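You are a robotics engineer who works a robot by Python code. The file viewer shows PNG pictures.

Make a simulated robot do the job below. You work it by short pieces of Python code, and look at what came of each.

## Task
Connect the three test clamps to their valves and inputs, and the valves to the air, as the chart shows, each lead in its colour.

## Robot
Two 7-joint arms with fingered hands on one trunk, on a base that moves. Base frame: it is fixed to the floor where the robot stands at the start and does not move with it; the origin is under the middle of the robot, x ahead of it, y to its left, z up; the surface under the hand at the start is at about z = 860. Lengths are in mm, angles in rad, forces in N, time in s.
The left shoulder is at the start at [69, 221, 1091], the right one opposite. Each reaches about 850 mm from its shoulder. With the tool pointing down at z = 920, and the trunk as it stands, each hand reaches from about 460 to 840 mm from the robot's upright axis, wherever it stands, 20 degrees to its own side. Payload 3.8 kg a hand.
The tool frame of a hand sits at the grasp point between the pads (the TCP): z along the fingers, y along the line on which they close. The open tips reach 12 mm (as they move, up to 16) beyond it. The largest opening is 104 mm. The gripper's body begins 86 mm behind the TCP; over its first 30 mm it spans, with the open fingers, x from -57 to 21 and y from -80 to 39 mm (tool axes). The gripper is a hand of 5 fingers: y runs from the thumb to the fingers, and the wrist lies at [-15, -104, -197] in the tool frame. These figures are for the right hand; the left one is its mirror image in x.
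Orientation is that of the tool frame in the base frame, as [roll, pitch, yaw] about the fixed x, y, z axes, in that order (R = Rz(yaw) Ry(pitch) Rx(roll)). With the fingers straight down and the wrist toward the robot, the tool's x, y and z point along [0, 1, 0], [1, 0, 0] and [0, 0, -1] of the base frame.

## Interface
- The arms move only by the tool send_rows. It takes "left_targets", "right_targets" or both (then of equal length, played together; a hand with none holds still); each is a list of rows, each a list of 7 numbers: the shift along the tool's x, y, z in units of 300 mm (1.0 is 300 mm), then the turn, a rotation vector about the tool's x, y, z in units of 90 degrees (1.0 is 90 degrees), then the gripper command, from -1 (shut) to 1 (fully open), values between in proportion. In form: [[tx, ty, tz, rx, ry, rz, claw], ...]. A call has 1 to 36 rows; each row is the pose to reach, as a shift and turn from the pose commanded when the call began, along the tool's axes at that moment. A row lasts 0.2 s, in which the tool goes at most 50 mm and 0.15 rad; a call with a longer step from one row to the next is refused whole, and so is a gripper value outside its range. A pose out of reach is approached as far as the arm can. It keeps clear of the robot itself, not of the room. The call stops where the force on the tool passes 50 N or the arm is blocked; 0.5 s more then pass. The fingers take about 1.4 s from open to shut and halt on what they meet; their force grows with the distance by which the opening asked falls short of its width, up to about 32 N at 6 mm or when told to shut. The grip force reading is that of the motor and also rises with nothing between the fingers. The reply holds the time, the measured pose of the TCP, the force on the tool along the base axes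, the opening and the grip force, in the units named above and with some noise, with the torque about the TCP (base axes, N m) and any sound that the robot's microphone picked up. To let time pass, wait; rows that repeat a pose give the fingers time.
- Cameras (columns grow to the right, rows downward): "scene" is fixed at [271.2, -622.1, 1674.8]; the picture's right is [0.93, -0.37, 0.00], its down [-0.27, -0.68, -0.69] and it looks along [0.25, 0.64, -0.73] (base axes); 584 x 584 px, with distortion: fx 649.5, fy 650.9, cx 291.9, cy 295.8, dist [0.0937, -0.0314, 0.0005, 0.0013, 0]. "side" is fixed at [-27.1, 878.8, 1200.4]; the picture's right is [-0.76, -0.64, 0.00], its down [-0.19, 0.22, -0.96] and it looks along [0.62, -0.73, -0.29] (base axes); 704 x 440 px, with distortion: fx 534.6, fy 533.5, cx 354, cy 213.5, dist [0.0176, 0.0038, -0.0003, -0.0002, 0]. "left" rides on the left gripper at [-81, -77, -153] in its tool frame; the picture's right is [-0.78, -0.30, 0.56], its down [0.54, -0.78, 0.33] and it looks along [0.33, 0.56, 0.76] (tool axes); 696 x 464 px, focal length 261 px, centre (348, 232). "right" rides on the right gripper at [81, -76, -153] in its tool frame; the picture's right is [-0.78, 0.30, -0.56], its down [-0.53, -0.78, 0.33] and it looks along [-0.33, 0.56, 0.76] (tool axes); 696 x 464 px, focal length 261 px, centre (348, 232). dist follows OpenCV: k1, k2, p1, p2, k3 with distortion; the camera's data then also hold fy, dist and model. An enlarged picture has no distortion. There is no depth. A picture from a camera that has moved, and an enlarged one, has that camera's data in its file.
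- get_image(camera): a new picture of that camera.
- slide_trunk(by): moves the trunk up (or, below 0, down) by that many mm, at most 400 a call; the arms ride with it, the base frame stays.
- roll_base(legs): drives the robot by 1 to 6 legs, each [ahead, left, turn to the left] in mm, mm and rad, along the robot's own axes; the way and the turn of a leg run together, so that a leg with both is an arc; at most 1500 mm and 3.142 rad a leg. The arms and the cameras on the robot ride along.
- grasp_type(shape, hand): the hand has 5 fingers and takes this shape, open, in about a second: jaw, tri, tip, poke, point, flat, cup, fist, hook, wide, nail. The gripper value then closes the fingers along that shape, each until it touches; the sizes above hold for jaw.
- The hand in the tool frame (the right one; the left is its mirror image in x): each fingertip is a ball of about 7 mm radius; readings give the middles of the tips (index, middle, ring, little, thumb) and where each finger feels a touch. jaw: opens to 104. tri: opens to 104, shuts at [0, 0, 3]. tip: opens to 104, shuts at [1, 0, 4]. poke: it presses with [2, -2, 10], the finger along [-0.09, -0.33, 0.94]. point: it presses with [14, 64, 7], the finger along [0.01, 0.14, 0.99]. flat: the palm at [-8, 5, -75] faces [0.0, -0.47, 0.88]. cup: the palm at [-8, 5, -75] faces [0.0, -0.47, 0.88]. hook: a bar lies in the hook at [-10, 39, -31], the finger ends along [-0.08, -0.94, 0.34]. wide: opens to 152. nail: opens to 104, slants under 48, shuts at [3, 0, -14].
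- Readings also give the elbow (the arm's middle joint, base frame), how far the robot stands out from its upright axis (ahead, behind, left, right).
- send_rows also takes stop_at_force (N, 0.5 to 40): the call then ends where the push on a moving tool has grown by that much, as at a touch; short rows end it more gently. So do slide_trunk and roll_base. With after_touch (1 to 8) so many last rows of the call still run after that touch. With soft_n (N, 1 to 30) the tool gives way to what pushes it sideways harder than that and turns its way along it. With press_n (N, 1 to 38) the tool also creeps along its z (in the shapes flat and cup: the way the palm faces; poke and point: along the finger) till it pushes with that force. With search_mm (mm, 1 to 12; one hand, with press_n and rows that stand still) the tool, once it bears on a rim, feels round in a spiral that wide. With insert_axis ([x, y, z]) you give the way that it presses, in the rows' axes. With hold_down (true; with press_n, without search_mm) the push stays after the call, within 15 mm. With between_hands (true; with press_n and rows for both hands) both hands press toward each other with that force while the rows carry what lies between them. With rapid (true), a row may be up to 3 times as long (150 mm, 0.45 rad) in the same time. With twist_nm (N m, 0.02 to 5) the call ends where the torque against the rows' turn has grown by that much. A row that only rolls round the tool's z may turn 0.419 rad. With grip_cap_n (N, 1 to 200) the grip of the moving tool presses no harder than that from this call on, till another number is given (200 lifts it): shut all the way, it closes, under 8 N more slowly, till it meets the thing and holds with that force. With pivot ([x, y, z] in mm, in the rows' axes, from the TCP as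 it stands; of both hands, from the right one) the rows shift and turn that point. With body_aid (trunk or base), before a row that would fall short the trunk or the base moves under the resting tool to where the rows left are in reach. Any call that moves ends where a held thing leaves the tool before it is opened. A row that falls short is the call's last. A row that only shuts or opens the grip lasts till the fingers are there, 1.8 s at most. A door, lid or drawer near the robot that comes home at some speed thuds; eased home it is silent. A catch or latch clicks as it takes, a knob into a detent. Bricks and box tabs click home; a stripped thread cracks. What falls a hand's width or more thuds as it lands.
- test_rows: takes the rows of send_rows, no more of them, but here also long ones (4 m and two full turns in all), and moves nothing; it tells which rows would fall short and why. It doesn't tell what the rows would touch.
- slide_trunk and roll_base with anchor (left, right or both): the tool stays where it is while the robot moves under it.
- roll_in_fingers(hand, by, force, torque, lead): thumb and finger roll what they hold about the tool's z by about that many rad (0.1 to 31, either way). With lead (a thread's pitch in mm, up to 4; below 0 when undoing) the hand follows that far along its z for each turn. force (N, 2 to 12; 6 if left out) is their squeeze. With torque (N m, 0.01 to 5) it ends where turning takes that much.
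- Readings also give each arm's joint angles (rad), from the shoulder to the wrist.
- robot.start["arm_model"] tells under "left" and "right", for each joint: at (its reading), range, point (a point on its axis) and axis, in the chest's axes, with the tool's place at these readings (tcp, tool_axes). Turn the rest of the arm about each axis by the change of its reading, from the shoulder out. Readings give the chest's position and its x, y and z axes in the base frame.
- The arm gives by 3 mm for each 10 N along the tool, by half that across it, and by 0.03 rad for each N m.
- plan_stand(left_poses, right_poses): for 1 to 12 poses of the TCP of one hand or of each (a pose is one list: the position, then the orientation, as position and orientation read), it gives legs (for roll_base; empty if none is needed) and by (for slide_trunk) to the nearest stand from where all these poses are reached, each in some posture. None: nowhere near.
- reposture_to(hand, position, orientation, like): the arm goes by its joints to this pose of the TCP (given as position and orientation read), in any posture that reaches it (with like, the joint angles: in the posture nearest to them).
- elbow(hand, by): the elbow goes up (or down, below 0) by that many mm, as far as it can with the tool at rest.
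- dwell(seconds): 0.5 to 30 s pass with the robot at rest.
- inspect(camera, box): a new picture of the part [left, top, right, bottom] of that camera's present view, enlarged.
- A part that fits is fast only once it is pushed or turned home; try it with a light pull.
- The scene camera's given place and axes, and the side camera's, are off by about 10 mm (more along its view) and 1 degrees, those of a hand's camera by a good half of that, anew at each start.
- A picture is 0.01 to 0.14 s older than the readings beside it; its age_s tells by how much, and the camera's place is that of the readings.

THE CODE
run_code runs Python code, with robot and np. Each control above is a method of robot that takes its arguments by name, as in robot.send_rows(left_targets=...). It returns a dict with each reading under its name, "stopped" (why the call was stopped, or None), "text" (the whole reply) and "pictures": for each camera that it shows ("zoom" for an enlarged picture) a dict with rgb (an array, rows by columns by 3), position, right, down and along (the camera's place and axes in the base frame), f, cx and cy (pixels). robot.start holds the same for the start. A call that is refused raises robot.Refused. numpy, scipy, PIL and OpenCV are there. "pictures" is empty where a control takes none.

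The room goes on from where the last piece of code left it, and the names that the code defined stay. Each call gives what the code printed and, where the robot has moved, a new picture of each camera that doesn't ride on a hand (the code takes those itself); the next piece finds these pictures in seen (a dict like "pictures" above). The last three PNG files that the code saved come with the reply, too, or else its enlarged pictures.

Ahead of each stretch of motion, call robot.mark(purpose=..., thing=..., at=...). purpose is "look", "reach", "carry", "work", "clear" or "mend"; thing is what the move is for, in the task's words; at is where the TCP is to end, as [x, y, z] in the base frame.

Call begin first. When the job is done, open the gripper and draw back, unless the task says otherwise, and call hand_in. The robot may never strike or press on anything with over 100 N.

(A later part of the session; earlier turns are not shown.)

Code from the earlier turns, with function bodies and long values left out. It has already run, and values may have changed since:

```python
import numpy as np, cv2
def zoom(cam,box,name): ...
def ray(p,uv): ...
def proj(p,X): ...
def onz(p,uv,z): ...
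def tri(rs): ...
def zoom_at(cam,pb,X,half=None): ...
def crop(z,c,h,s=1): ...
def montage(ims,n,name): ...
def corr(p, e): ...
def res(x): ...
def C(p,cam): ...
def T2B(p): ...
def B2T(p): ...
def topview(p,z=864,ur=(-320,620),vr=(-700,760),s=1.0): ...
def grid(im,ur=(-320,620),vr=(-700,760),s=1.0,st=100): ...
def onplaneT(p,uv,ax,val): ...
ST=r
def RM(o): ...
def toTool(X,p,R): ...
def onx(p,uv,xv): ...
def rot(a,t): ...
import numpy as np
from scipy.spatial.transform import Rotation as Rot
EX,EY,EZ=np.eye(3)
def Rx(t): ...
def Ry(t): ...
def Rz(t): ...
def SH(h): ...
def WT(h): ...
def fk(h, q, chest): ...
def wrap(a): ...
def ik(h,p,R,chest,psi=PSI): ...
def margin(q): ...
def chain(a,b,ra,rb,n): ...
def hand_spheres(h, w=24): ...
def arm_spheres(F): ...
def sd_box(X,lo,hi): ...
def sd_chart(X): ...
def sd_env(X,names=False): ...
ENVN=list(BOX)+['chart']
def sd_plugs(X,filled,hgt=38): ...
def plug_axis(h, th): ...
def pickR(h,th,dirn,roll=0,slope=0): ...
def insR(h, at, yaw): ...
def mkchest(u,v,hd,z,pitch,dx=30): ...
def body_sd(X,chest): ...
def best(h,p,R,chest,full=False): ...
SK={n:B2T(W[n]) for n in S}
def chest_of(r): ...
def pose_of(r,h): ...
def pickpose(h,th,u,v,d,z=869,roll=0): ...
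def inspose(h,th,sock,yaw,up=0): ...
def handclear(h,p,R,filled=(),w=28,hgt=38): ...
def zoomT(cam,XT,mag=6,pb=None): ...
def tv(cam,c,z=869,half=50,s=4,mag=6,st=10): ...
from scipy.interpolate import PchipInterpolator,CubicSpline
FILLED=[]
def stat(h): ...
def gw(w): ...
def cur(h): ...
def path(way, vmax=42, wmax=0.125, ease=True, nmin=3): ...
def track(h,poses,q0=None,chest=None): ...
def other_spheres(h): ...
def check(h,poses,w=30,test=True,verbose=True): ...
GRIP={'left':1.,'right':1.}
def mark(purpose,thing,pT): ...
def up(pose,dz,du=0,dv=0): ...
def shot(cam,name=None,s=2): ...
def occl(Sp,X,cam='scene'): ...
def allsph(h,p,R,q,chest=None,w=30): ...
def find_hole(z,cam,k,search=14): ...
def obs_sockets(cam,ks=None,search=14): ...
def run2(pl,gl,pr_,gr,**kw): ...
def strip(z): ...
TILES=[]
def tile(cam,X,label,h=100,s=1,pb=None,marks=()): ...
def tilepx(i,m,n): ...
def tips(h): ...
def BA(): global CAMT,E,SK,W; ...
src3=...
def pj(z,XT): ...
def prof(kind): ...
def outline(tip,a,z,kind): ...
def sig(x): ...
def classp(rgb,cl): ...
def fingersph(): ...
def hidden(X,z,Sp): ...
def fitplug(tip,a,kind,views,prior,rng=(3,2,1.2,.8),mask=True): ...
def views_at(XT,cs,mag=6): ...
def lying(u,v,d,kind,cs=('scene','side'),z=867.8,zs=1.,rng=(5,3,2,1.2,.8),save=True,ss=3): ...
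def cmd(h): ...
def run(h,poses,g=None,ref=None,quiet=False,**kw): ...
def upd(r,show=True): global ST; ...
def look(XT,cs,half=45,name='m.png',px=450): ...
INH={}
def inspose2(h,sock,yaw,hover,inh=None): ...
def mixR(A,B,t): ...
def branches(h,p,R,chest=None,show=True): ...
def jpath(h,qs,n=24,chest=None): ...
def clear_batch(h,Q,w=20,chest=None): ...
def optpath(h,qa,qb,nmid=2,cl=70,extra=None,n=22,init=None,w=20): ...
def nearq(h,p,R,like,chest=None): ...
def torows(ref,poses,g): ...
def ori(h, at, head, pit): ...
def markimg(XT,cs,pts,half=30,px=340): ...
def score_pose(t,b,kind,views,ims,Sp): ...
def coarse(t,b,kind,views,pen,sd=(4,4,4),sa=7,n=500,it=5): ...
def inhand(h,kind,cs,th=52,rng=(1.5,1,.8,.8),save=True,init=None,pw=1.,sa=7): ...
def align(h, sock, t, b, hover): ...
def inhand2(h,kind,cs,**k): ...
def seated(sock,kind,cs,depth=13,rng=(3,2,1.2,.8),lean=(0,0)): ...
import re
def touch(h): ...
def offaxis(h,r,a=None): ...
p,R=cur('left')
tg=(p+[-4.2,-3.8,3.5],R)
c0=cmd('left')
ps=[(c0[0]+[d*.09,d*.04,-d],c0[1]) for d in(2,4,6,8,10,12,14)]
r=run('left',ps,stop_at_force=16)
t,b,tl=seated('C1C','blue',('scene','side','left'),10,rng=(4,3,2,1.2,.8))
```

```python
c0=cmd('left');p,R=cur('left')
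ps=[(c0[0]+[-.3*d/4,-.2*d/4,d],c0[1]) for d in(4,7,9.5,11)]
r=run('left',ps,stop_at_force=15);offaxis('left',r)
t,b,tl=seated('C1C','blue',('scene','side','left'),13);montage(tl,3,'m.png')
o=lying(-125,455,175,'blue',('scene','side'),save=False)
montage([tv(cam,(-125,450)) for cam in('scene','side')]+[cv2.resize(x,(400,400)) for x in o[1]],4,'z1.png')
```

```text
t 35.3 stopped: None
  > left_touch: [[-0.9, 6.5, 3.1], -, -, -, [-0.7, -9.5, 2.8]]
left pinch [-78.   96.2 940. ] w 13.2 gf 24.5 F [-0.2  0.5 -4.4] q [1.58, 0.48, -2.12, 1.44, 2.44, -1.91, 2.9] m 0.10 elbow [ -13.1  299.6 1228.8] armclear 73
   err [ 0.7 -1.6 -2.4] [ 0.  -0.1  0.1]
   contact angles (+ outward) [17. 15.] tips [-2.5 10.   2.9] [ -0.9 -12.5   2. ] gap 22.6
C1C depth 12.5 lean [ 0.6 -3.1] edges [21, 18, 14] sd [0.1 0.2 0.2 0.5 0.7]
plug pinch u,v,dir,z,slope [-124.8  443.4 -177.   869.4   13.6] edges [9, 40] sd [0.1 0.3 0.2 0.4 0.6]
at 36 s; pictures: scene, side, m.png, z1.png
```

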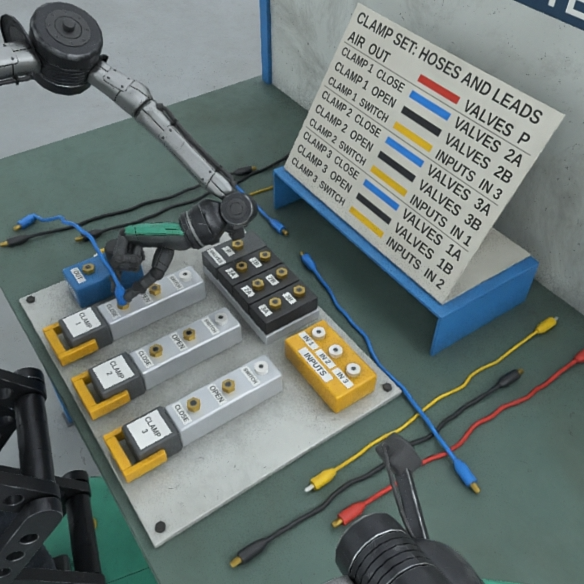

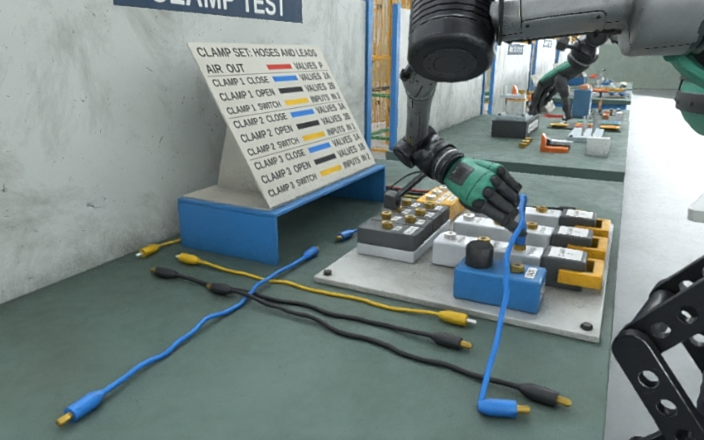

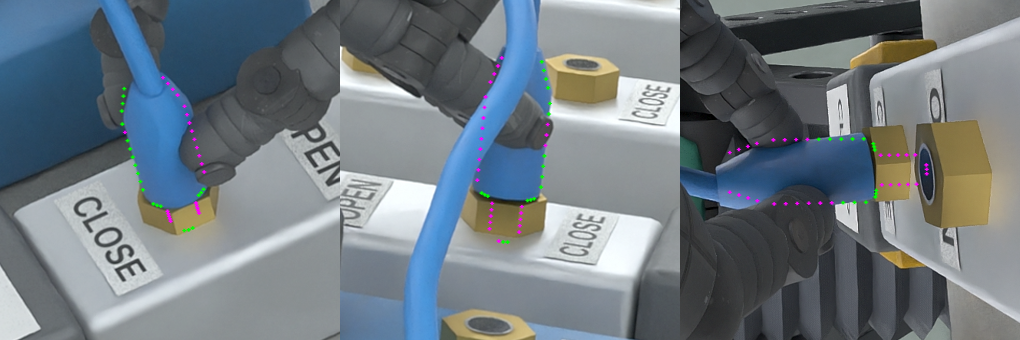

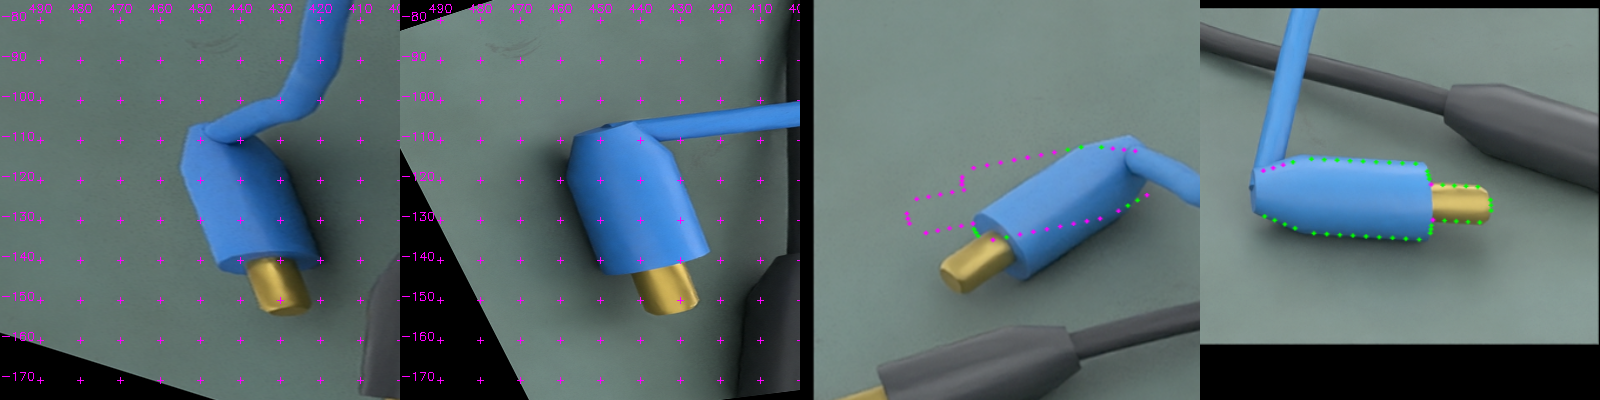

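```python
FILLED.append('C1C')
o=lying(-125,441,200,'blue',('scene','side'),rng=(3,2,1.2,.8))
g=pickpose('left',52,o[0],o[1],o[2],867.7)
branches('left',*g);branches('left',*up(g,80))
for y in(-110,-95,-80):print(y);branches('left',*inspose('left',52,'2A',y));print(handclear('left',*inspose('left',52,'2A',y)))
c0=cmd('left');nout=c0[1][:,2].copy();nout[2]=0;nout/=np.linalg.norm(nout)
a_=(c0[0]-nout*45+[0,0,70],c0[1]);qa=track('left',path([c0,a_]))[-1];b_=up(g,110,30,0);qb=nearq('left',*b_,[1.2,1.45,-1.7,1.4,-.8,1.5,1.3])
print(qa.round(2).tolist(),qb.round(2).tolist())
Q,pp=jpath('left',[qa,qb],12)
for q,(p,R) in zip(Q,pp):print(p,R[:,2].round(2).tolist(),np.round(handclear('left',p,R)[0]))
```

```text
plug pinch u,v,dir,z,slope [-124.7  441.  -158.   867.7    0.1] edges [44, 42] sd [0.1 0.2 0.2 0.4 0.3]
   q6+1 0.76 [0.56, 1.74, -1.47, 1.53, -0.42, 1.25, 1.54] elbow [-238.8  538.1 1273. ]
   q6-1 0.33 [-0.81, 0.97, 0.6, 1.53, 1.97, -1.67, -1.2] elbow [-336.7  518.7 1136.8]
   q6+1 0.38 [1.96, 0.48, 2.18, 1.7, 0.93, 1.63, 0.6] elbow [ -31.7  347.1 1320.5]
   q6-1 0.38 [1.96, 0.48, 2.18, 1.7, -2.21, -1.63, -2.54] elbow [ -31.7  347.1 1320.5]
-110
   q6+1 0.20 [1.54, 0.23, -2.33, 0.6, -0.12, 1.81, -0.3] elbow [ -11.7  228.5 1212. ]
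   q6-1 0.08 [1.47, 0.28, -2.05, 0.6, 2.77, -1.83, 2.92] elbow [ -13.4  239.1 1197.9]
(np.float64(14.997062607980581), np.float64(954.0))
-95
   q6+1 0.52 [1.52, 0.53, -2.01, 1.0, -0.33, 1.49, -0.03] elbow [ -16.2  311.  1215.9]
   q6-1 0.16 [0.92, 0.42, -0.74, 1.0, 1.83, -1.85, -2.85] elbow [ -59.   296.8 1094.2]
(np.float64(25.559477439988882), np.float64(954.0))
-80
   q6+1 0.79 [1.41, 0.75, -1.78, 1.29, -0.48, 1.21, 0.2] elbow [ -38.5  371.3 1200.2]
   q6-1 0.38 [0.74, 0.54, -0.64, 1.29, 1.84, -1.6, -2.62] elbow [ -89.5  340.2 1070.7]
(np.float64(25.559477439988882), np.float64(954.0))
[1.85, 0.42, -2.34, 1.4, 2.63, -2.0, 2.76] [1.2, 1.91, -1.66, 1.65, -0.64, 1.51, 1.89]
[ -32.9  112.3 1014.7] [-0.76, -0.24, -0.6] 82.0
[ 22.7 123.5 937.4] [-0.51, -0.39, -0.77] 29.0
[ 97.6 138.8 885.4] [-0.22, -0.52, -0.83] -10.0
[177.3 159.7 866.4] [0.05, -0.62, -0.78] -17.0
[244.6 184.9 879.4] [0.24, -0.71, -0.66] 1.0
[284.5 210.4 915.1] [0.32, -0.78, -0.53] 1.0
[288.6 232.4 957.8] [0.3, -0.84, -0.45] 20.0
[256.3 250.8 991.1] [0.19, -0.88, -0.44] 50.0
[ 193.3  271.8 1004. ] [0.02, -0.86, -0.52] 98.0
[108.3 305.9 996.6] [-0.17, -0.74, -0.65] 126.0
[ 10.4 362.5 981.6] [-0.37, -0.53, -0.76] 120.0
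[-92.5 441.9 980.7] [-0.57, -0.23, -0.79] 119.0
at 36 s; pictures: m.png
```

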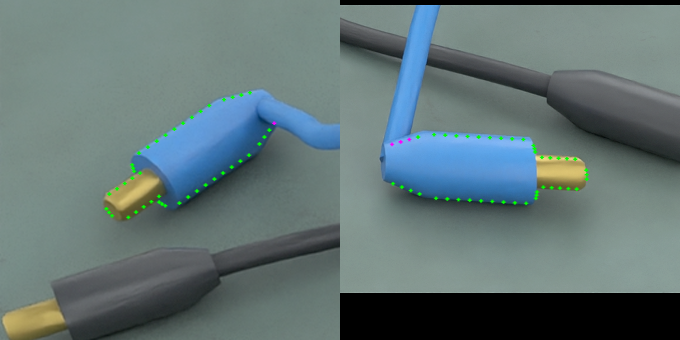

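```python
CAB=[np.array([[-78,96,960],[-80,110,1000],[-85,170,1015],[-92,250,975],[-100,350,905],[-107,448,868.]])]
def cabpts():
    if not CAB:return np.array([[0,0,-999.]])
    o=[]
    for c in CAB:
        t=np.r_[0,np.cumsum(np.linalg.norm(np.diff(c,axis=0),axis=1))];o.append(PchipInterpolator(t,c)(np.arange(0,t[-1],14)))
    return np.concatenate(o)
from scipy.spatial import cKDTree
def cabclear(h,F,w=28):
    Hs=hand_spheres(h,w);X=np.einsum('nij,kj->nki',F['R'],Hs[:,:3])+F['p'][:,None]
    return (cKDTree(cabpts()).query(X)[0]-Hs[:,3]-3).min(1)
a_=(c0[0]-nout*40+[0,0,50],c0[1]);qa=track('left',path([c0,a_]))[-1];b_=up(g,85,20,0);qb=nearq('left',*b_,[.7,1.7,-1.4,1.5,-.5,1.35,1.7])
mid=np.array([qa+(qb-qa)*t+np.array([.25,0,0,.5,0,0,0]) for t in(1/3,2/3)])
Q,pp=optpath('left',qa,qb,cl=70,init=mid,extra=lambda F:np.maximum(0,45-cabclear('left',F))/5)
for q,(p,R) in list(zip(Q,pp))[::2]:print(p,R[:,2].round(2).tolist(),q.round(2).tolist())
rel=(c0[0]-nout*3+[0,0,-2],c0[1])
ps=[(c0[0]+[0,0,-2],c0[1])]*2+path([rel]+pp+[up(g,45,6,0)],vmax=42,wmax=.14);check('left',ps,28);
```

```text
opt cost 100 clear 65 body 187 len 574 rot 4.10
[-37.7 110.8 994.7] [-0.76, -0.24, -0.6] [1.79, 0.42, -2.31, 1.39, 2.59, -1.98, 2.77]
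[   1.1  111.7 1005.3] [-0.61, -0.4, -0.68] [1.9, 0.62, -2.21, 1.56, 2.37, -1.77, 2.56]
[  44.5  109.  1021.4] [-0.45, -0.54, -0.71] [1.98, 0.82, -2.11, 1.72, 2.13, -1.56, 2.37]
[  85.4  113.1 1030.9] [-0.29, -0.66, -0.69] [1.97, 1.04, -2.02, 1.88, 1.86, -1.32, 2.2]
[ 111.8  136.1 1017.3] [-0.14, -0.74, -0.65] [1.85, 1.28, -1.95, 2.04, 1.55, -1.05, 2.06]
[111.7 180.2 986. ] [-0.0, -0.77, -0.63] [1.63, 1.53, -1.89, 2.17, 1.22, -0.74, 1.96]
[ 85.8 230.7 962. ] [0.08, -0.75, -0.65] [1.36, 1.75, -1.82, 2.25, 0.86, -0.4, 1.89]
[ 46.7 269.  953.8] [0.07, -0.71, -0.7] [1.11, 1.91, -1.75, 2.25, 0.53, -0.03, 1.83]
[  7.3 296.2 953. ] [-0.05, -0.65, -0.76] [0.92, 1.98, -1.66, 2.16, 0.22, 0.35, 1.79]
[-36.1 334.5 949.1] [-0.24, -0.54, -0.8] [0.79, 1.98, -1.55, 1.98, -0.06, 0.76, 1.75]
[-80.7 399.8 949.1] [-0.46, -0.35, -0.82] [0.7, 1.93, -1.43, 1.76, -0.33, 1.17, 1.71]
36 rows; min: hand 17@0, plugs 5@0, arm 74@0, other 438@2, body 151@0, joint% 7@4 cl0  jump 0.55 qend [-0.15, 1.95, -0.93, 1.62, -0.12, 1.24, 1.38]
   test: every row is in reach
at 36 s; pictures: scene, side
```

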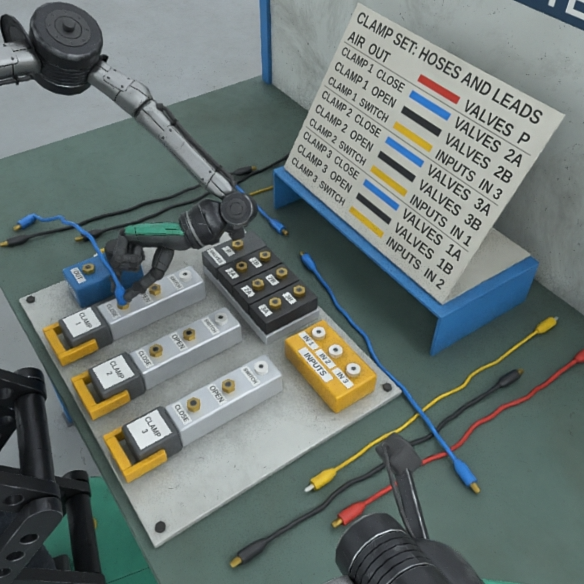

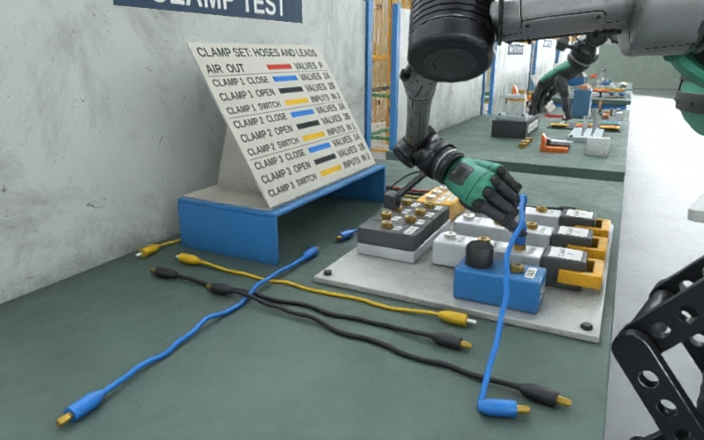

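```python
mark('clear','blue lead in CLAMP 1 CLOSE',a_[0])
r=run('left',ps[:2],g=gw(28))
mark('reach','blue lead, other end',g[0])
r=run('left',ps[2:],g=gw(28));print(ST['left_fingertips'])
o=lying(-124.7,441,202,'blue',('scene','side','left'),rng=(3,2,1.2,.8))
shot('left','left',1);
```

```text
t 36.4 stopped: None
left pinch [-76.   97.4 942.4] w 23.5 gf 0.1 F [-0.2 -0.9 -0.1] q [1.57, 0.48, -2.12, 1.44, 2.44, -1.92, 2.9] m 0.09 elbow [ -11.3  293.4 1227. ] armclear 73
   err [ 2.7 -0.5  2. ] [-0.  0.  0.]
t 44.3 stopped: None
left pinch [-117.3  440.5  913.4] w 28.6 gf 0.2 F [-0.6 -0.2  0.3] q [-0.08, 1.92, -0.97, 1.61, -0.16, 1.25, 1.42] m 0.64 elbow [-208.1  519.2 1330.8] armclear 147
   err [ 1.4 -0.5  0.7] [-0.3  0.1  0.4]
[[0.4, 20.8, 3.2], [7.6, -3.3, -48.4], [24.6, -6.3, -54.7], [35.8, -8.4, -61.7], [0.4, -21.7, 2.9]]
plug pinch u,v,dir,z,slope [-124.3  448.3 -159.6  867.8   -0.1] edges [32, 30, 23] sd [0.1 0.1 0.1 0.2 0.2]
at 44 s; pictures: scene, side, m.png, left.png
```

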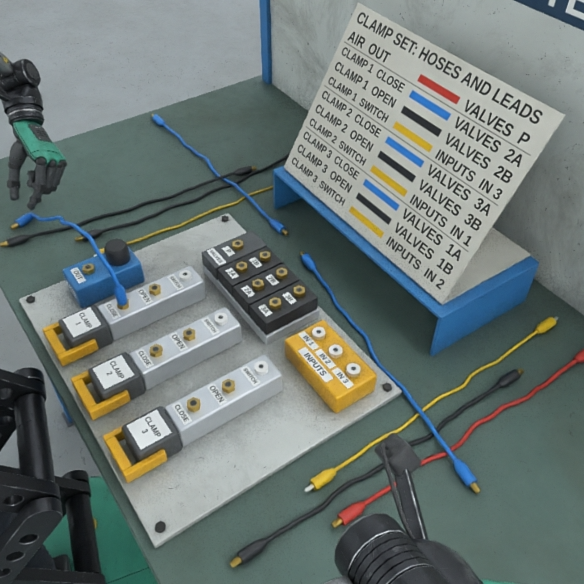

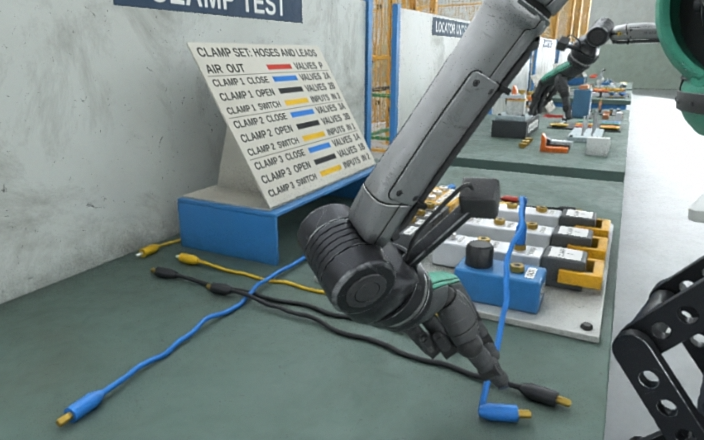

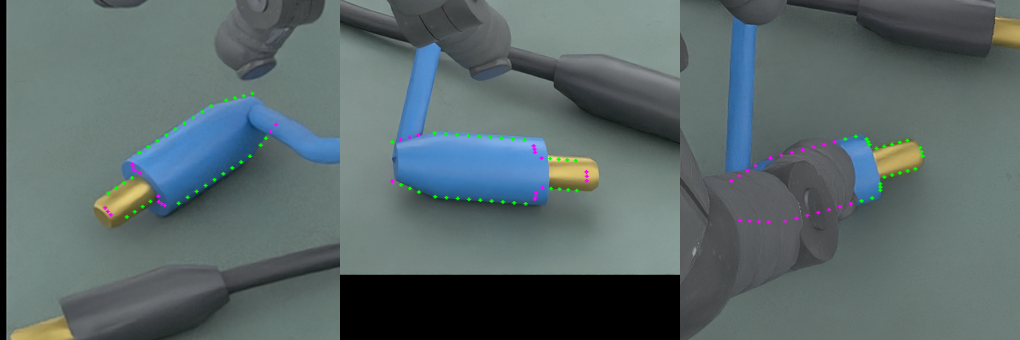

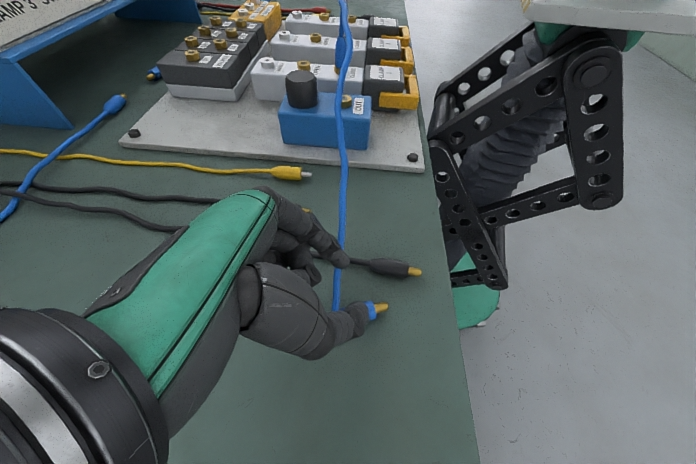

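```python
oh=lying(o[0],o[1],o[2],'blue',('left',),zs=.2,ss=1,rng=(2,1.2,.8),save=False)[0]
def descend(h,g,ref=None,w=28,top=5):
    run(h,path([ref or cmd(h),up(g,top)],vmax=18),g=gw(w),ref=ref)
def pinch(h,cap=7,press=3.5,shift=(0,0,0),n0=4):
    c=cmd(h);ax=(c[1].T@-EZ).tolist();ps=[(c[0]+np.array(shift,float),c[1])]*(n0+4)
    r=run(h,ps,g=[GRIP[h]]*n0+[-1]*4,press_n=press,insert_axis=ax,grip_cap_n=cap);return r
g=pickpose('left',52,oh[0]+1.5*np.cos(np.radians(oh[2])),oh[1]+1.5*np.sin(np.radians(oh[2])),201,867.7)
descend('left',g)
o2=lying(oh[0],oh[1],oh[2],'blue',('left',),zs=.2,ss=1,rng=(4,2.5,1.5,1,.8),save=False)
montage(look([oh[0],oh[1],872],('scene','side'),name=None,px=340)+o2[1],3,'m.png')
```

```text
plug pinch u,v,dir,z,slope [-124.5  449.  -158.2  867.8   -0.1] edges [22] sd [0.1 0.3 0.3 0.5 0.4]
t 45.7 stopped: None
left pinch [-125.6  447.1  873.8] w 28.6 gf 0.0 F [ 0.8  0.8 -0.9] q [-0.12, 1.8, -0.93, 1.51, -0.24, 1.24, 1.4] m 0.76 elbow [-207.4  530.2 1294.5] armclear 108
   err [ 0.3 -1.4  1.1] [-0.2  0.3  0.2]
plug pinch u,v,dir,z,slope [-126.   454.9 -157.1  867.9   13.5] edges [29] sd [0.1 0.2 0.2 0.1 0.1]
at 46 s; pictures: scene, side, m.png
```

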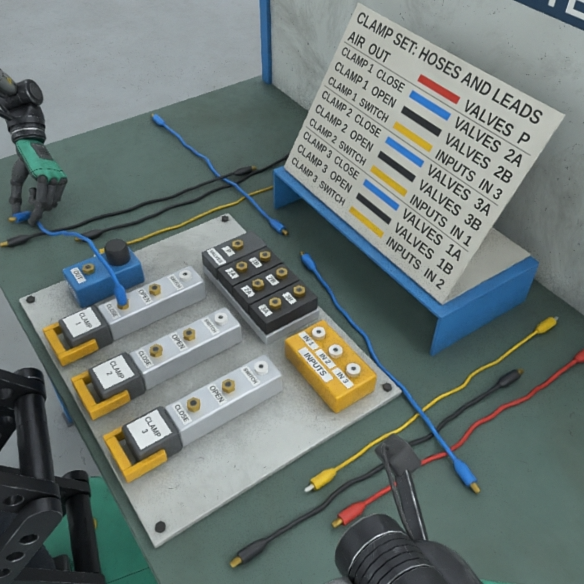

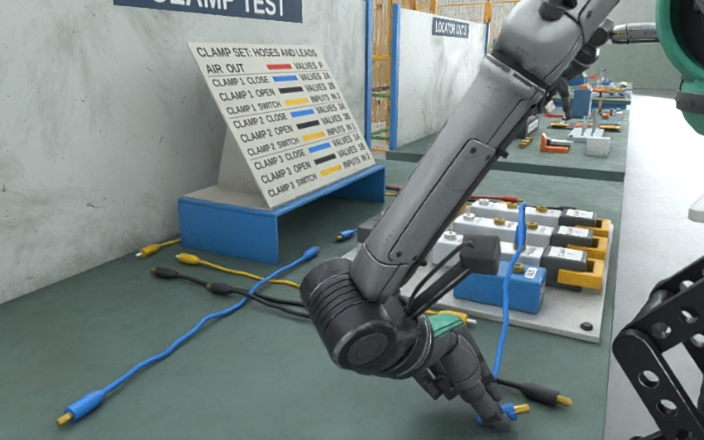

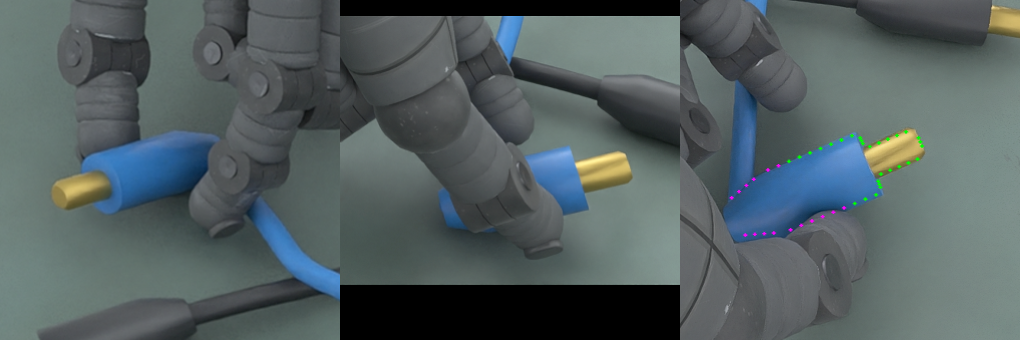

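```python
a=np.array([np.cos(np.radians(203)),np.sin(np.radians(203)),.28]);a/=np.linalg.norm(a);c=np.array([-126,455,870.]);V=views_at(c,('scene','side'))
t,b,tl,n,sd=fitplug(c+a*30,a,'blue',V,lambda t,b:np.r_[(t-b*30-c)/8],(4,3,2,1.2,.8));print(t-b*30,np.degrees(np.arctan2(b[1],b[0])),np.degrees(np.arcsin(b[2])),n,sd)
TILES.clear();ti,tt_=tips('left');m=(ti+tt_)/2
ims=[tile(c_,m,c_,150,1.5,marks=[(ti,7),(tt_,7)]) for c_ in('scene','side')]
montage([(255*(cv2.resize(i,(450,450))/255.)**.6).astype(np.uint8) for i in ims+tl],4,'m.png');print(B2T(ti),B2T(tt_))
```

```text
[-127.2  455.4  870.2] -157.06569505418204 18.90488792788082 [41, 28] [0.1 0.2 0.1 0.3 0.2]
[-117.4  427.9  874.1] [-132.6  467.6  874.2]
at 46 s; pictures: m.png
```

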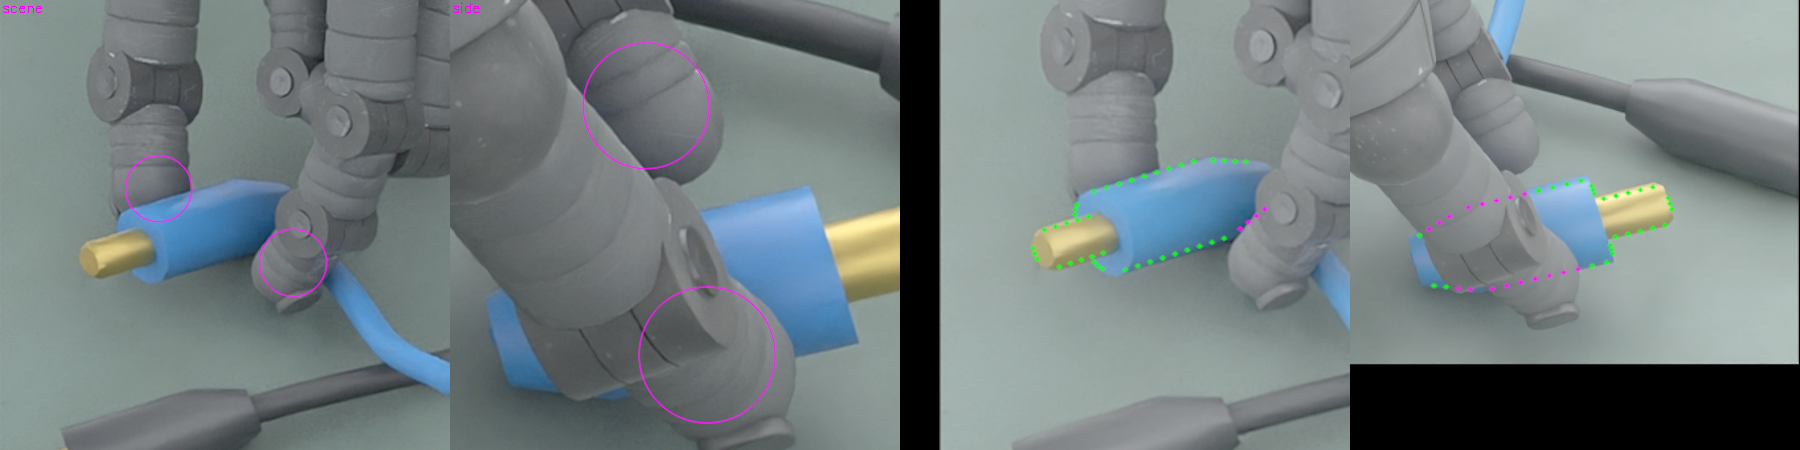

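```python
r=pinch('left',cap=7,shift=(-2,5,-2.5))
INH['left']=None;p,R=cur('left');f=np.array(ST['left_fingertips']);a0=plug_axis('left',np.radians(65));INH['left']=((f[0]+f[4])/2+a0*29,a0)
t,b,tl=inhand('left','blue',('scene','side','left'),sa=10);offaxis('left',r)
```

```text
t 48.0 stopped: None
  > left_mean force: [0.01, 0.34, 2.84]
  > left_touch: [[-2.0, 5.2, 2.8], -, -, -, [-0.7, -12.8, 6.5]]
  > right_mean force: [-0.04, 0.15, -0.11]
left pinch [-126.5  453.2  868.6] w 7.1 gf 6.7 F [ 0.1 -0.2  3.1] q [-0.12, 1.78, -0.93, 1.48, -0.25, 1.25, 1.4] m 0.75 elbow [-211.7  531.9 1288. ] armclear 104
   err [ 1.4 -0.3 -1.6] [-0.1  0.3  0.2]
in hand: tip [-28.8  -1.4  11.7] theta 70.5 skew 4.5 pinch from tip 28.5 off-axis 0.3 -1.2 edges [32, 29, 28] sd [0.1 0.2 0.1 0.3 0.3] 
   world tip [-152.6  444.5  880.3] lean [-48.8 -23.8]
   contact angles (+ outward) [-17.  53.] tips [-1.1  8.5  3.8] [ -2.  -15.4   2.8] gap 23.9
at 48 s; pictures: scene, side, m.png
```

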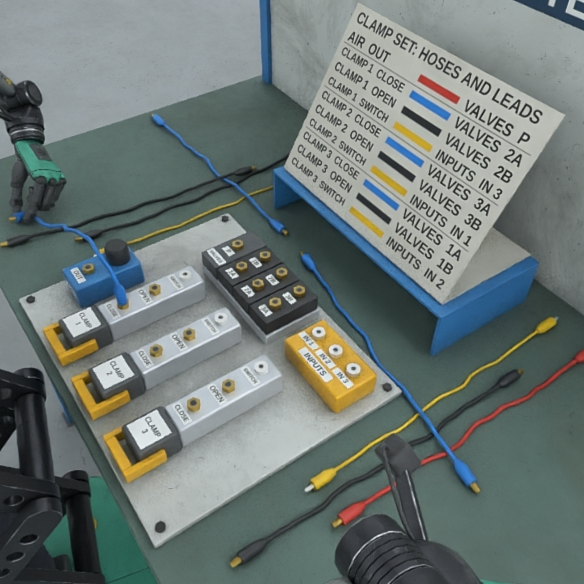

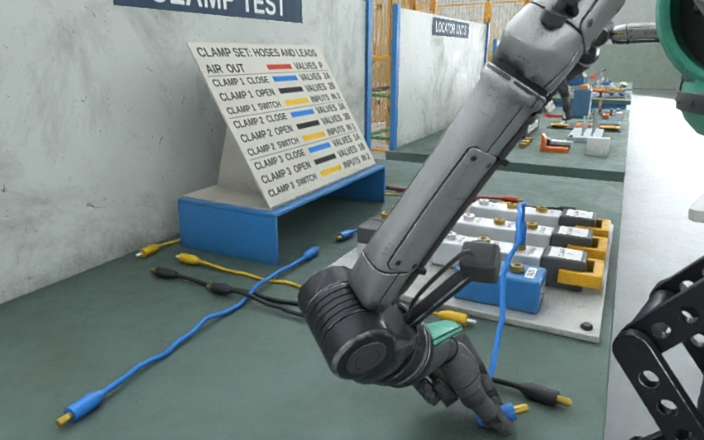

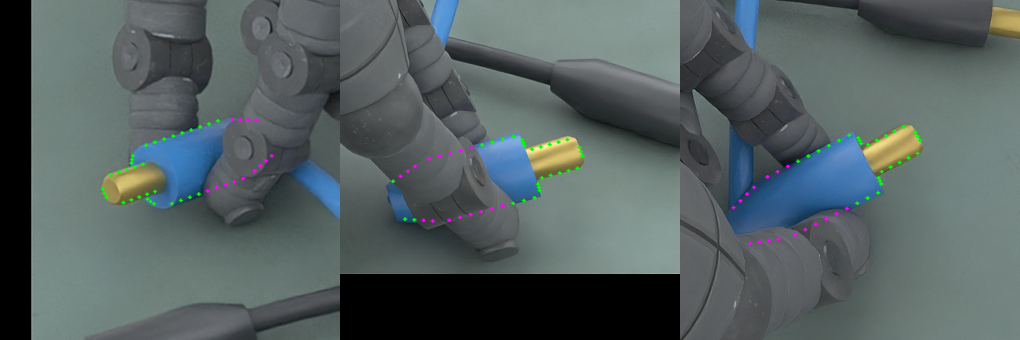

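```python
def scan(h,sock,yaws,hover=-13,chest=None,inh=None,w=28):
    chest=chest or chest_of(ST)
    for y in yaws:
        p,R=inspose2(h,sock,y,hover,inh);Hs=hand_spheres(h,w);X=Hs[:,:3]@R.T+p;D=(sd_env(X,True)-Hs[:,3:])[2:];j=np.unravel_index(D.argmin(),D.shape)
        dc=(cKDTree(cabpts()).query(X)[0]-Hs[:,3]-3).min()
        b=branches(h,p,R,chest,False)
        print(y,'env %.0f %s'%(D.min(),ENVN[j[1]]),'plugs %.0f'%(sd_plugs(X,[k for k in FILLED if k!=sock],38)-Hs[:,3]).min(),'cab %.0f'%dc,' '.join('[%+d %.2f %s]'%(s,v[0],v[1].round(1).tolist()) for s,v in b.items()))
CAB=[]
scan('left','2A',range(-120,-20,10))
```

```text
-120 env -10 stand plugs 162 cab 1924 
-110 env 11 stand plugs 157 cab 1923 
-100 env 18 valves plugs 152 cab 1922 [+1 0.19 [1.5, 0.4, -2.3, 0.8, 0.1, 1.7, -0.5]] [-1 0.14 [1.3, 0.5, -1.7, 0.8, 2.7, -1.7, 2.8]]
-90 env 18 valves plugs 143 cab 1920 [+1 0.40 [1.5, 0.6, -2.2, 1.1, -0.0, 1.4, -0.4]] [-1 0.11 [1.3, 0.7, -1.7, 1.1, 2.7, -1.5, 2.9]]
-80 env 18 valves plugs 130 cab 1918 [+1 0.66 [1.4, 0.8, -1.8, 1.3, -0.2, 1.2, -0.3]] [-1 0.08 [1.7, -0.3, 2.5, 1.3, -1.4, -1.9, 2.1]]
-70 env 18 valves plugs 120 cab 1916 [+1 0.71 [1.3, 0.9, -1.8, 1.5, -0.3, 1.0, -0.2]] [-1 0.18 [0.4, 0.3, -0.1, 1.5, 1.6, -1.6, -2.8]]
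-60 env 18 valves plugs 109 cab 1914 [+1 0.72 [1.3, 1.0, -1.8, 1.6, -0.2, 0.7, -0.2]] [-1 0.28 [0.3, 0.4, -0.1, 1.6, 1.6, -1.4, -2.7]]
-50 env 18 valves plugs 102 cab 1912 [+1 0.67 [0.4, 0.8, -0.6, 1.8, -1.1, 0.8, 0.4]] [-1 0.39 [0.2, 0.5, -0.2, 1.8, 1.6, -1.1, -2.6]]
-40 env 18 valves plugs 94 cab 1910 [+1 0.44 [0.2, 0.7, -0.4, 1.9, -1.5, 0.7, 0.7]] [-1 0.44 [0.2, 0.7, -0.4, 1.9, 1.7, -0.7, -2.5]]
-30 env -5 air plugs 78 cab 1908 [+1 0.39 [0.9, 1.1, -1.5, 2.0, 1.4, 0.0, -1.8]] [-1 0.39 [0.9, 1.1, -1.5, 2.0, -1.7, -0.0, 1.4]]
at 48 s; pictures: none, as the robot has not moved
```

```python
def headpit(h,R=None):
    R=cur(h)[1] if R is None else R;a=R@INH[h][1];return np.degrees(np.arctan2(a[1],a[0])),-np.degrees(np.arcsin(a[2]))
def carry_way(h,hv,hd1,pts,lift=25,top=40,hd0=None):
    c0=cmd(h);at=INH[h][1];h0,p0=headpit(h,c0[1]);h0=hd0 if hd0 is not None else h0+360*np.round((hd1-h0)/360)
    R0=ori(h,at,h0,p0);dR=Rot.from_matrix(c0[1]@R0.T).as_rotvec();way=[c0,up(c0,lift)]
    for P_,fh,fp in pts:way.append((np.array(P_,float),Rot.from_rotvec(dR*(1-fp)).as_matrix()@ori(h,at,h0+(hd1-h0)*fh,p0+(90-p0)*fp)))
    return way+[up(hv,top),hv]
hv=inspose2('left','2A',-85,12)
way=carry_way('left',hv,95,[((-70,410,960),.15,.15),((40,300,1030),.45,.45),((110,130,1040),.82,.82)])
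ps=path(way,vmax=34,wmax=.125);o=check('left',ps,15)
```

```text
26 rows; min: hand 19@0, plugs 139@25, arm 83@25, other 449@25, body 212@23, joint% -20@25 table  jump 0.25 qend [-1.36, 2.62, 0.56, 1.23, 0.38, 1.34, -0.59]
   test: every row is in reach
at 48 s; pictures: scene, side
```

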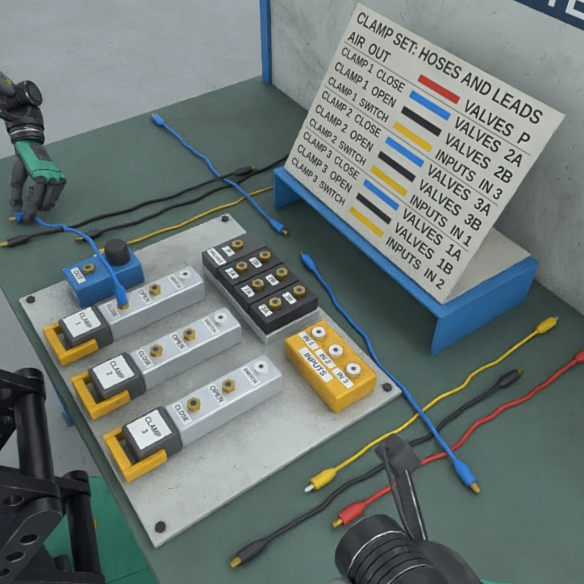

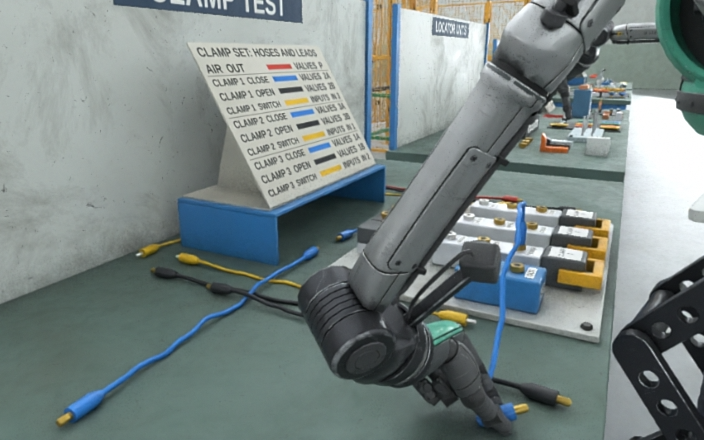

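```python
Q=track('left',ps);ch=chest_of(ST)
for q in Q[::4]:print(q.round(2).tolist(),fk('left',q,ch)['E'])
q,sc_=best('left',*cur('left'),ch,True);k=(q[:,5]>0)&(q[:,2]<0.8)&(q[:,2]>-2)&(sc_>.1)
for qq in q[k][::3]:
    Q=track('left',ps,qq);print(qq.round(2).tolist(),fk('left',qq,ch)['E'],'->',Q[-1].round(2).tolist(),'%.2f'%margin(Q).min())
```

```text
[-0.11, 1.81, -0.95, 1.51, -0.23, 1.26, 1.39] [-209.3  526.2 1297.2]
[0.02, 2.07, -0.8, 1.82, -0.34, 1.16, 1.35] [-215.5  503.9 1375.3]
[0.11, 2.03, -0.53, 1.91, -0.5, 1.16, 1.27] [-220.5  507.8 1370.6]
[-0.07, 1.82, -0.12, 1.9, -0.66, 1.16, 1.09] [-198.1  517.8 1319.1]
[-0.68, 1.95, 0.41, 1.77, -0.36, 1.1, 0.51] [-141.3  486.5 1324.4]
[-1.04, 2.24, 0.61, 1.6, 0.02, 1.12, -0.1] [ -71.1  419.  1323.1]
[-1.33, 2.61, 0.55, 1.25, 0.38, 1.33, -0.59] [ -17.1  318.9 1278.9]
[-0.61, 0.82, 0.65, 1.48, -1.38, 1.88, 1.96] [-339.3  492.8 1091.8] -> [-1.36, 2.62, 0.56, 1.23, 0.38, 1.34, -0.59] -0.20
[-0.74, 0.94, 0.61, 1.48, -1.23, 1.75, 1.93] [-335.6  512.6 1125.2] -> [-1.36, 2.62, 0.56, 1.23, 0.38, 1.34, -0.59] -0.20
[-0.9, 1.07, 0.59, 1.48, -1.08, 1.63, 1.87] [-325.1  527.9 1159.5] -> [-1.36, 2.62, 0.56, 1.23, 0.38, 1.34, -0.59] -0.20
[-0.91, 2.1, -0.59, 1.48, 0.31, 1.27, 1.02] [-120.6  475.1 1310.1] -> [-1.36, 2.62, 0.56, 1.23, 0.38, 1.34, -0.59] -0.20
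[1.19, 1.75, -1.99, 1.48, -0.56, 1.34, 1.6] [-259.   541.4 1253.2] -> [0.73, 0.57, -0.65, 1.23, -1.09, 1.62, 0.15] 0.38
[0.3, 1.74, -1.26, 1.48, -0.37, 1.28, 1.48] [-228.6  534.4 1276.7] -> [0.69, 0.52, -0.55, 1.23, -1.18, 1.68, 0.17] 0.33
[-0.32, 1.82, -0.79, 1.48, -0.17, 1.24, 1.34] [-196.2  521.9 1294.5] -> [-1.36, 2.62, 0.56, 1.23, 0.38, 1.34, -0.59] -0.20
[-0.65, 1.93, -0.63, 1.48, 0.04, 1.24, 1.2] [-163.2  504.5 1305.9] -> [-1.36, 2.62, 0.56, 1.23, 0.38, 1.34, -0.59] -0.20
[-0.85, 2.06, -0.59, 1.48, 0.25, 1.26, 1.06] [-130.9  483.  1310.2] -> [-1.36, 2.62, 0.56, 1.23, 0.38, 1.34, -0.59] -0.20
at 48 s; pictures: none, as the robot has not moved
```

```python
mark('carry','blue lead to VALVES 2A',hv[0])
c0=cmd('left');r=run('left',[up(c0,d) for d in(5,14,22,26)]);offaxis('left',r)
r=upd(robot.elbow(hand='left',by=-32));stat('left')
way=carry_way('left',hv,95,[((-70,410,960),.15,.15),((40,300,1030),.45,.45),((110,130,1040),.82,.82)]);way.pop(1)
ps=path(way,vmax=34,wmax=.125);o=check('left',ps,15)
```

```text
t 49.2 stopped: None
  > left_touch: [[-1.0, 5.0, 2.9], -, -, -, [-0.4, -9.6, 2.6]]
left pinch [-126.6  452.7  894.6] w 6.4 gf 3.4 F [-0.1  0.4  0.8] q [-0.1, 1.87, -0.97, 1.55, -0.19, 1.26, 1.38] m 0.69 elbow [-209.3  525.1 1317.2] armclear 129
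   err [-0.1 -0.5  0. ] [-0.1 -0.1  0. ]
   contact angles (+ outward) [-16.  -8.] tips [-1.4 10.3  5.1] [ -0.1 -15.6   3. ] gap 26.0
t 50.9 stopped: None
  > left_touch: [[-1.2, 6.0, 3.6], -, -, -, [-0.4, -9.8, 3.3]]
left pinch [-127.1  452.8  894.2] w 6.4 gf 2.8 F [-0.2 -1.2 -0.3] q [0.62, 1.79, -1.49, 1.54, -0.44, 1.31, 1.56] m 0.69 elbow [-252.4  537.6 1284.2] armclear 126
26 rows; min: hand 41@25, plugs 139@25, arm 67@25, other 449@25, body 165@25, joint% 33@23 valves  jump 0.40 qend [0.69, 0.51, -0.55, 1.22, -1.18, 1.67, 0.16]
   test: every row is in reach
at 51 s; pictures: scene, side
```

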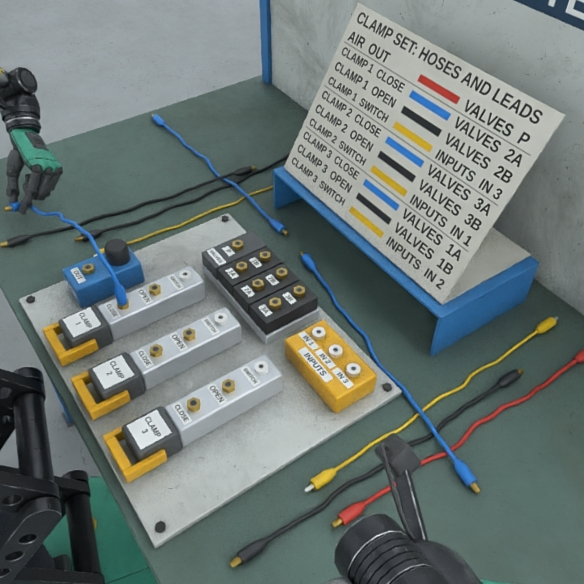

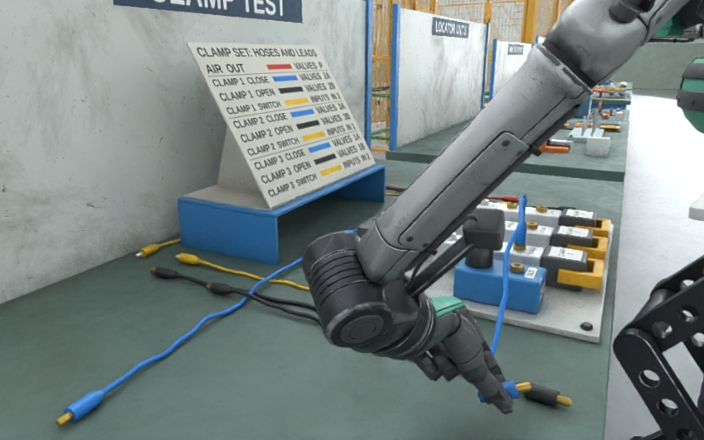

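```python
r=run('left',ps,grip_cap_n=14);offaxis('left',r)
t,b,tl=inhand('left','blue',('scene','side','left'),sa=12);print('tip-socket',t-SK['2A'])
shot('left','left',1);
```

```text
t 56.9 stopped: None
  > left_touch: [[-1.3, 4.8, 3.2], -, -, -, [1.4, -11.1, 2.8]]
left pinch [111.4   2.3 965.8] w 3.1 gf 6.5 F [0.6 0.3 0. ] q [0.89, 0.69, -0.98, 1.24, -0.85, 1.49, 0.06] m 0.52 elbow [ -73.7  367.1 1106.4] armclear 71
   err [-1.2 -1.8 -1.4] [ 0.3 -0.4 -0. ]
   contact angles (+ outward) [-23. -10.] tips [-0.9  8.9  5. ] [  0.7 -16.    3.9] gap 25.0
in hand: tip [-25.3   0.1  13. ] theta 66.8 skew 5.6 pinch from tip 26.8 off-axis -0.9 -2.1 edges [29, 4, 17] sd [0.1 0.1 0.5 0.2 0. ] 
   world tip [113.7   2.4 939. ] lean [-0.5 -3.4]
tip-socket [-2.6 -4.1 13.3]
at 57 s; pictures: scene, side, m.png, left.png
```

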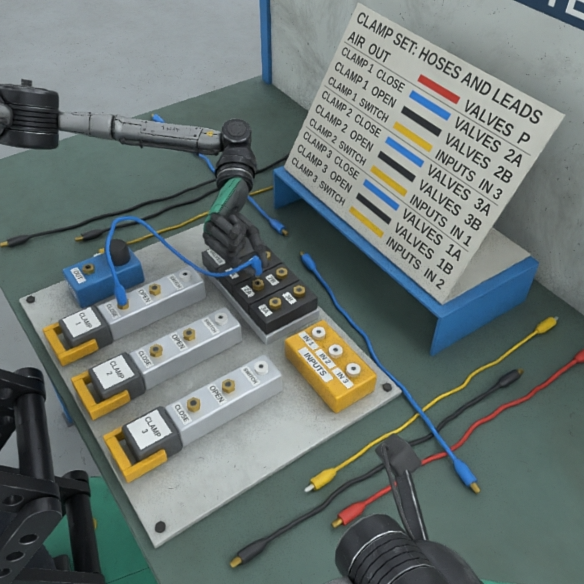

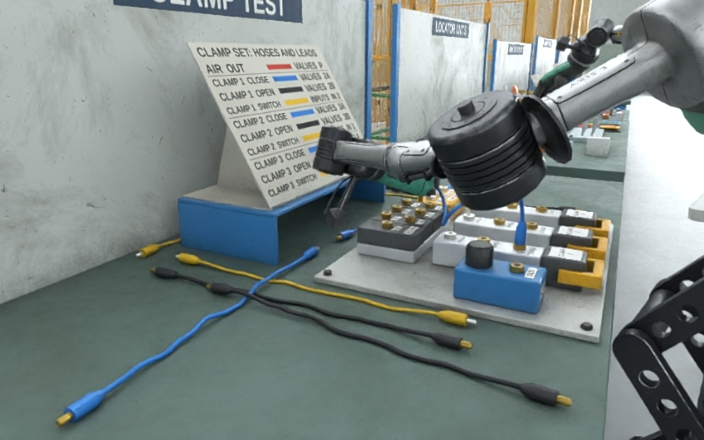

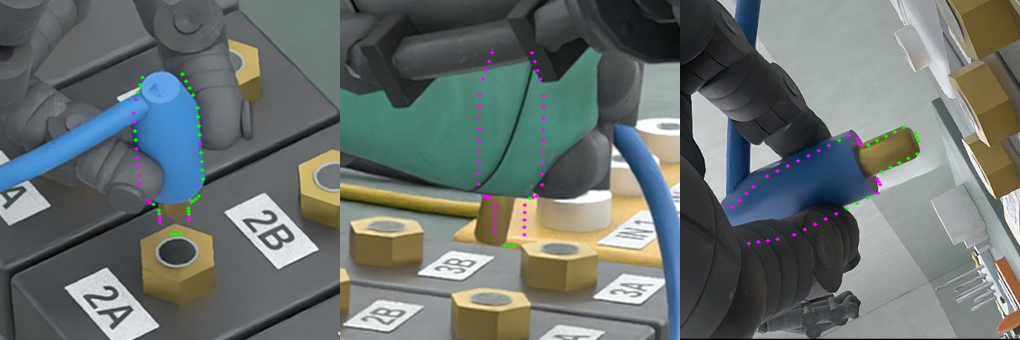

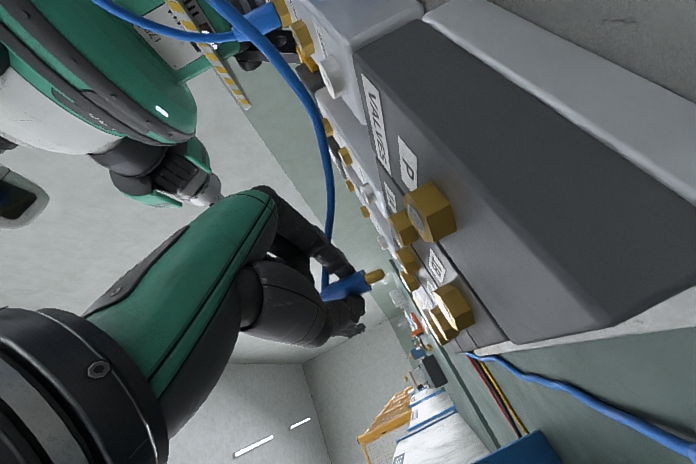

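```python
src3=src3.replace("t_,b=un(x);tiles=[]","t_,b=un(x);tiles=[];FT.clear()").replace("        tiles.append(im)\n","        tiles.append(im);FT.append((z,c,h,s))\n").replace("def pj(","FT=[]\ndef pj(")
exec(src3)
def click(clicks):
    rs=[]
    for i,m in clicks.items():
        z,c,h,s=FT[i];rs.append(ray(z,c-h+(np.array(m)-[340*i,0])/s))
    X,e=tri(rs);print('click',B2T(X),np.round(e,1));return B2T(X)
V=views_at(t-b*15,('scene','side','left'))
for z in V:
    c=pj(z,t-b*18)[0];sc_=z['f']/((T2B(t)-z['position'])@z['along']);FT.append((z,c,sc_*40,170/(sc_*40)))
t1=click({0:(175,217),1:(490,245)})
p,R=cur('left');INH['left']=((t1-p)@R,INH['left'][1])
t,b,tl=inhand2('left','blue',('scene','side','left'),rng=(2,1.5,1,.8));print('tip-socket',t-SK['2A'])
montage(tl+markimg(SK['2A']+[0,0,8],('scene','side','left'),[SK['2A'],t]),3,'m.png')
```

```text
click [116.6   6.  938.6] [0.6 0.6]
tip [115.6   7.9 940.2] moved in hand [-1.   1.9  1.7] lean [ 6.2 13.7] edges [19, 3, 18] sd [0.3 0.5 0.3 0.3 1. ]
tip-socket [-0.6  1.4 14.5]
at 57 s; pictures: m.png
```

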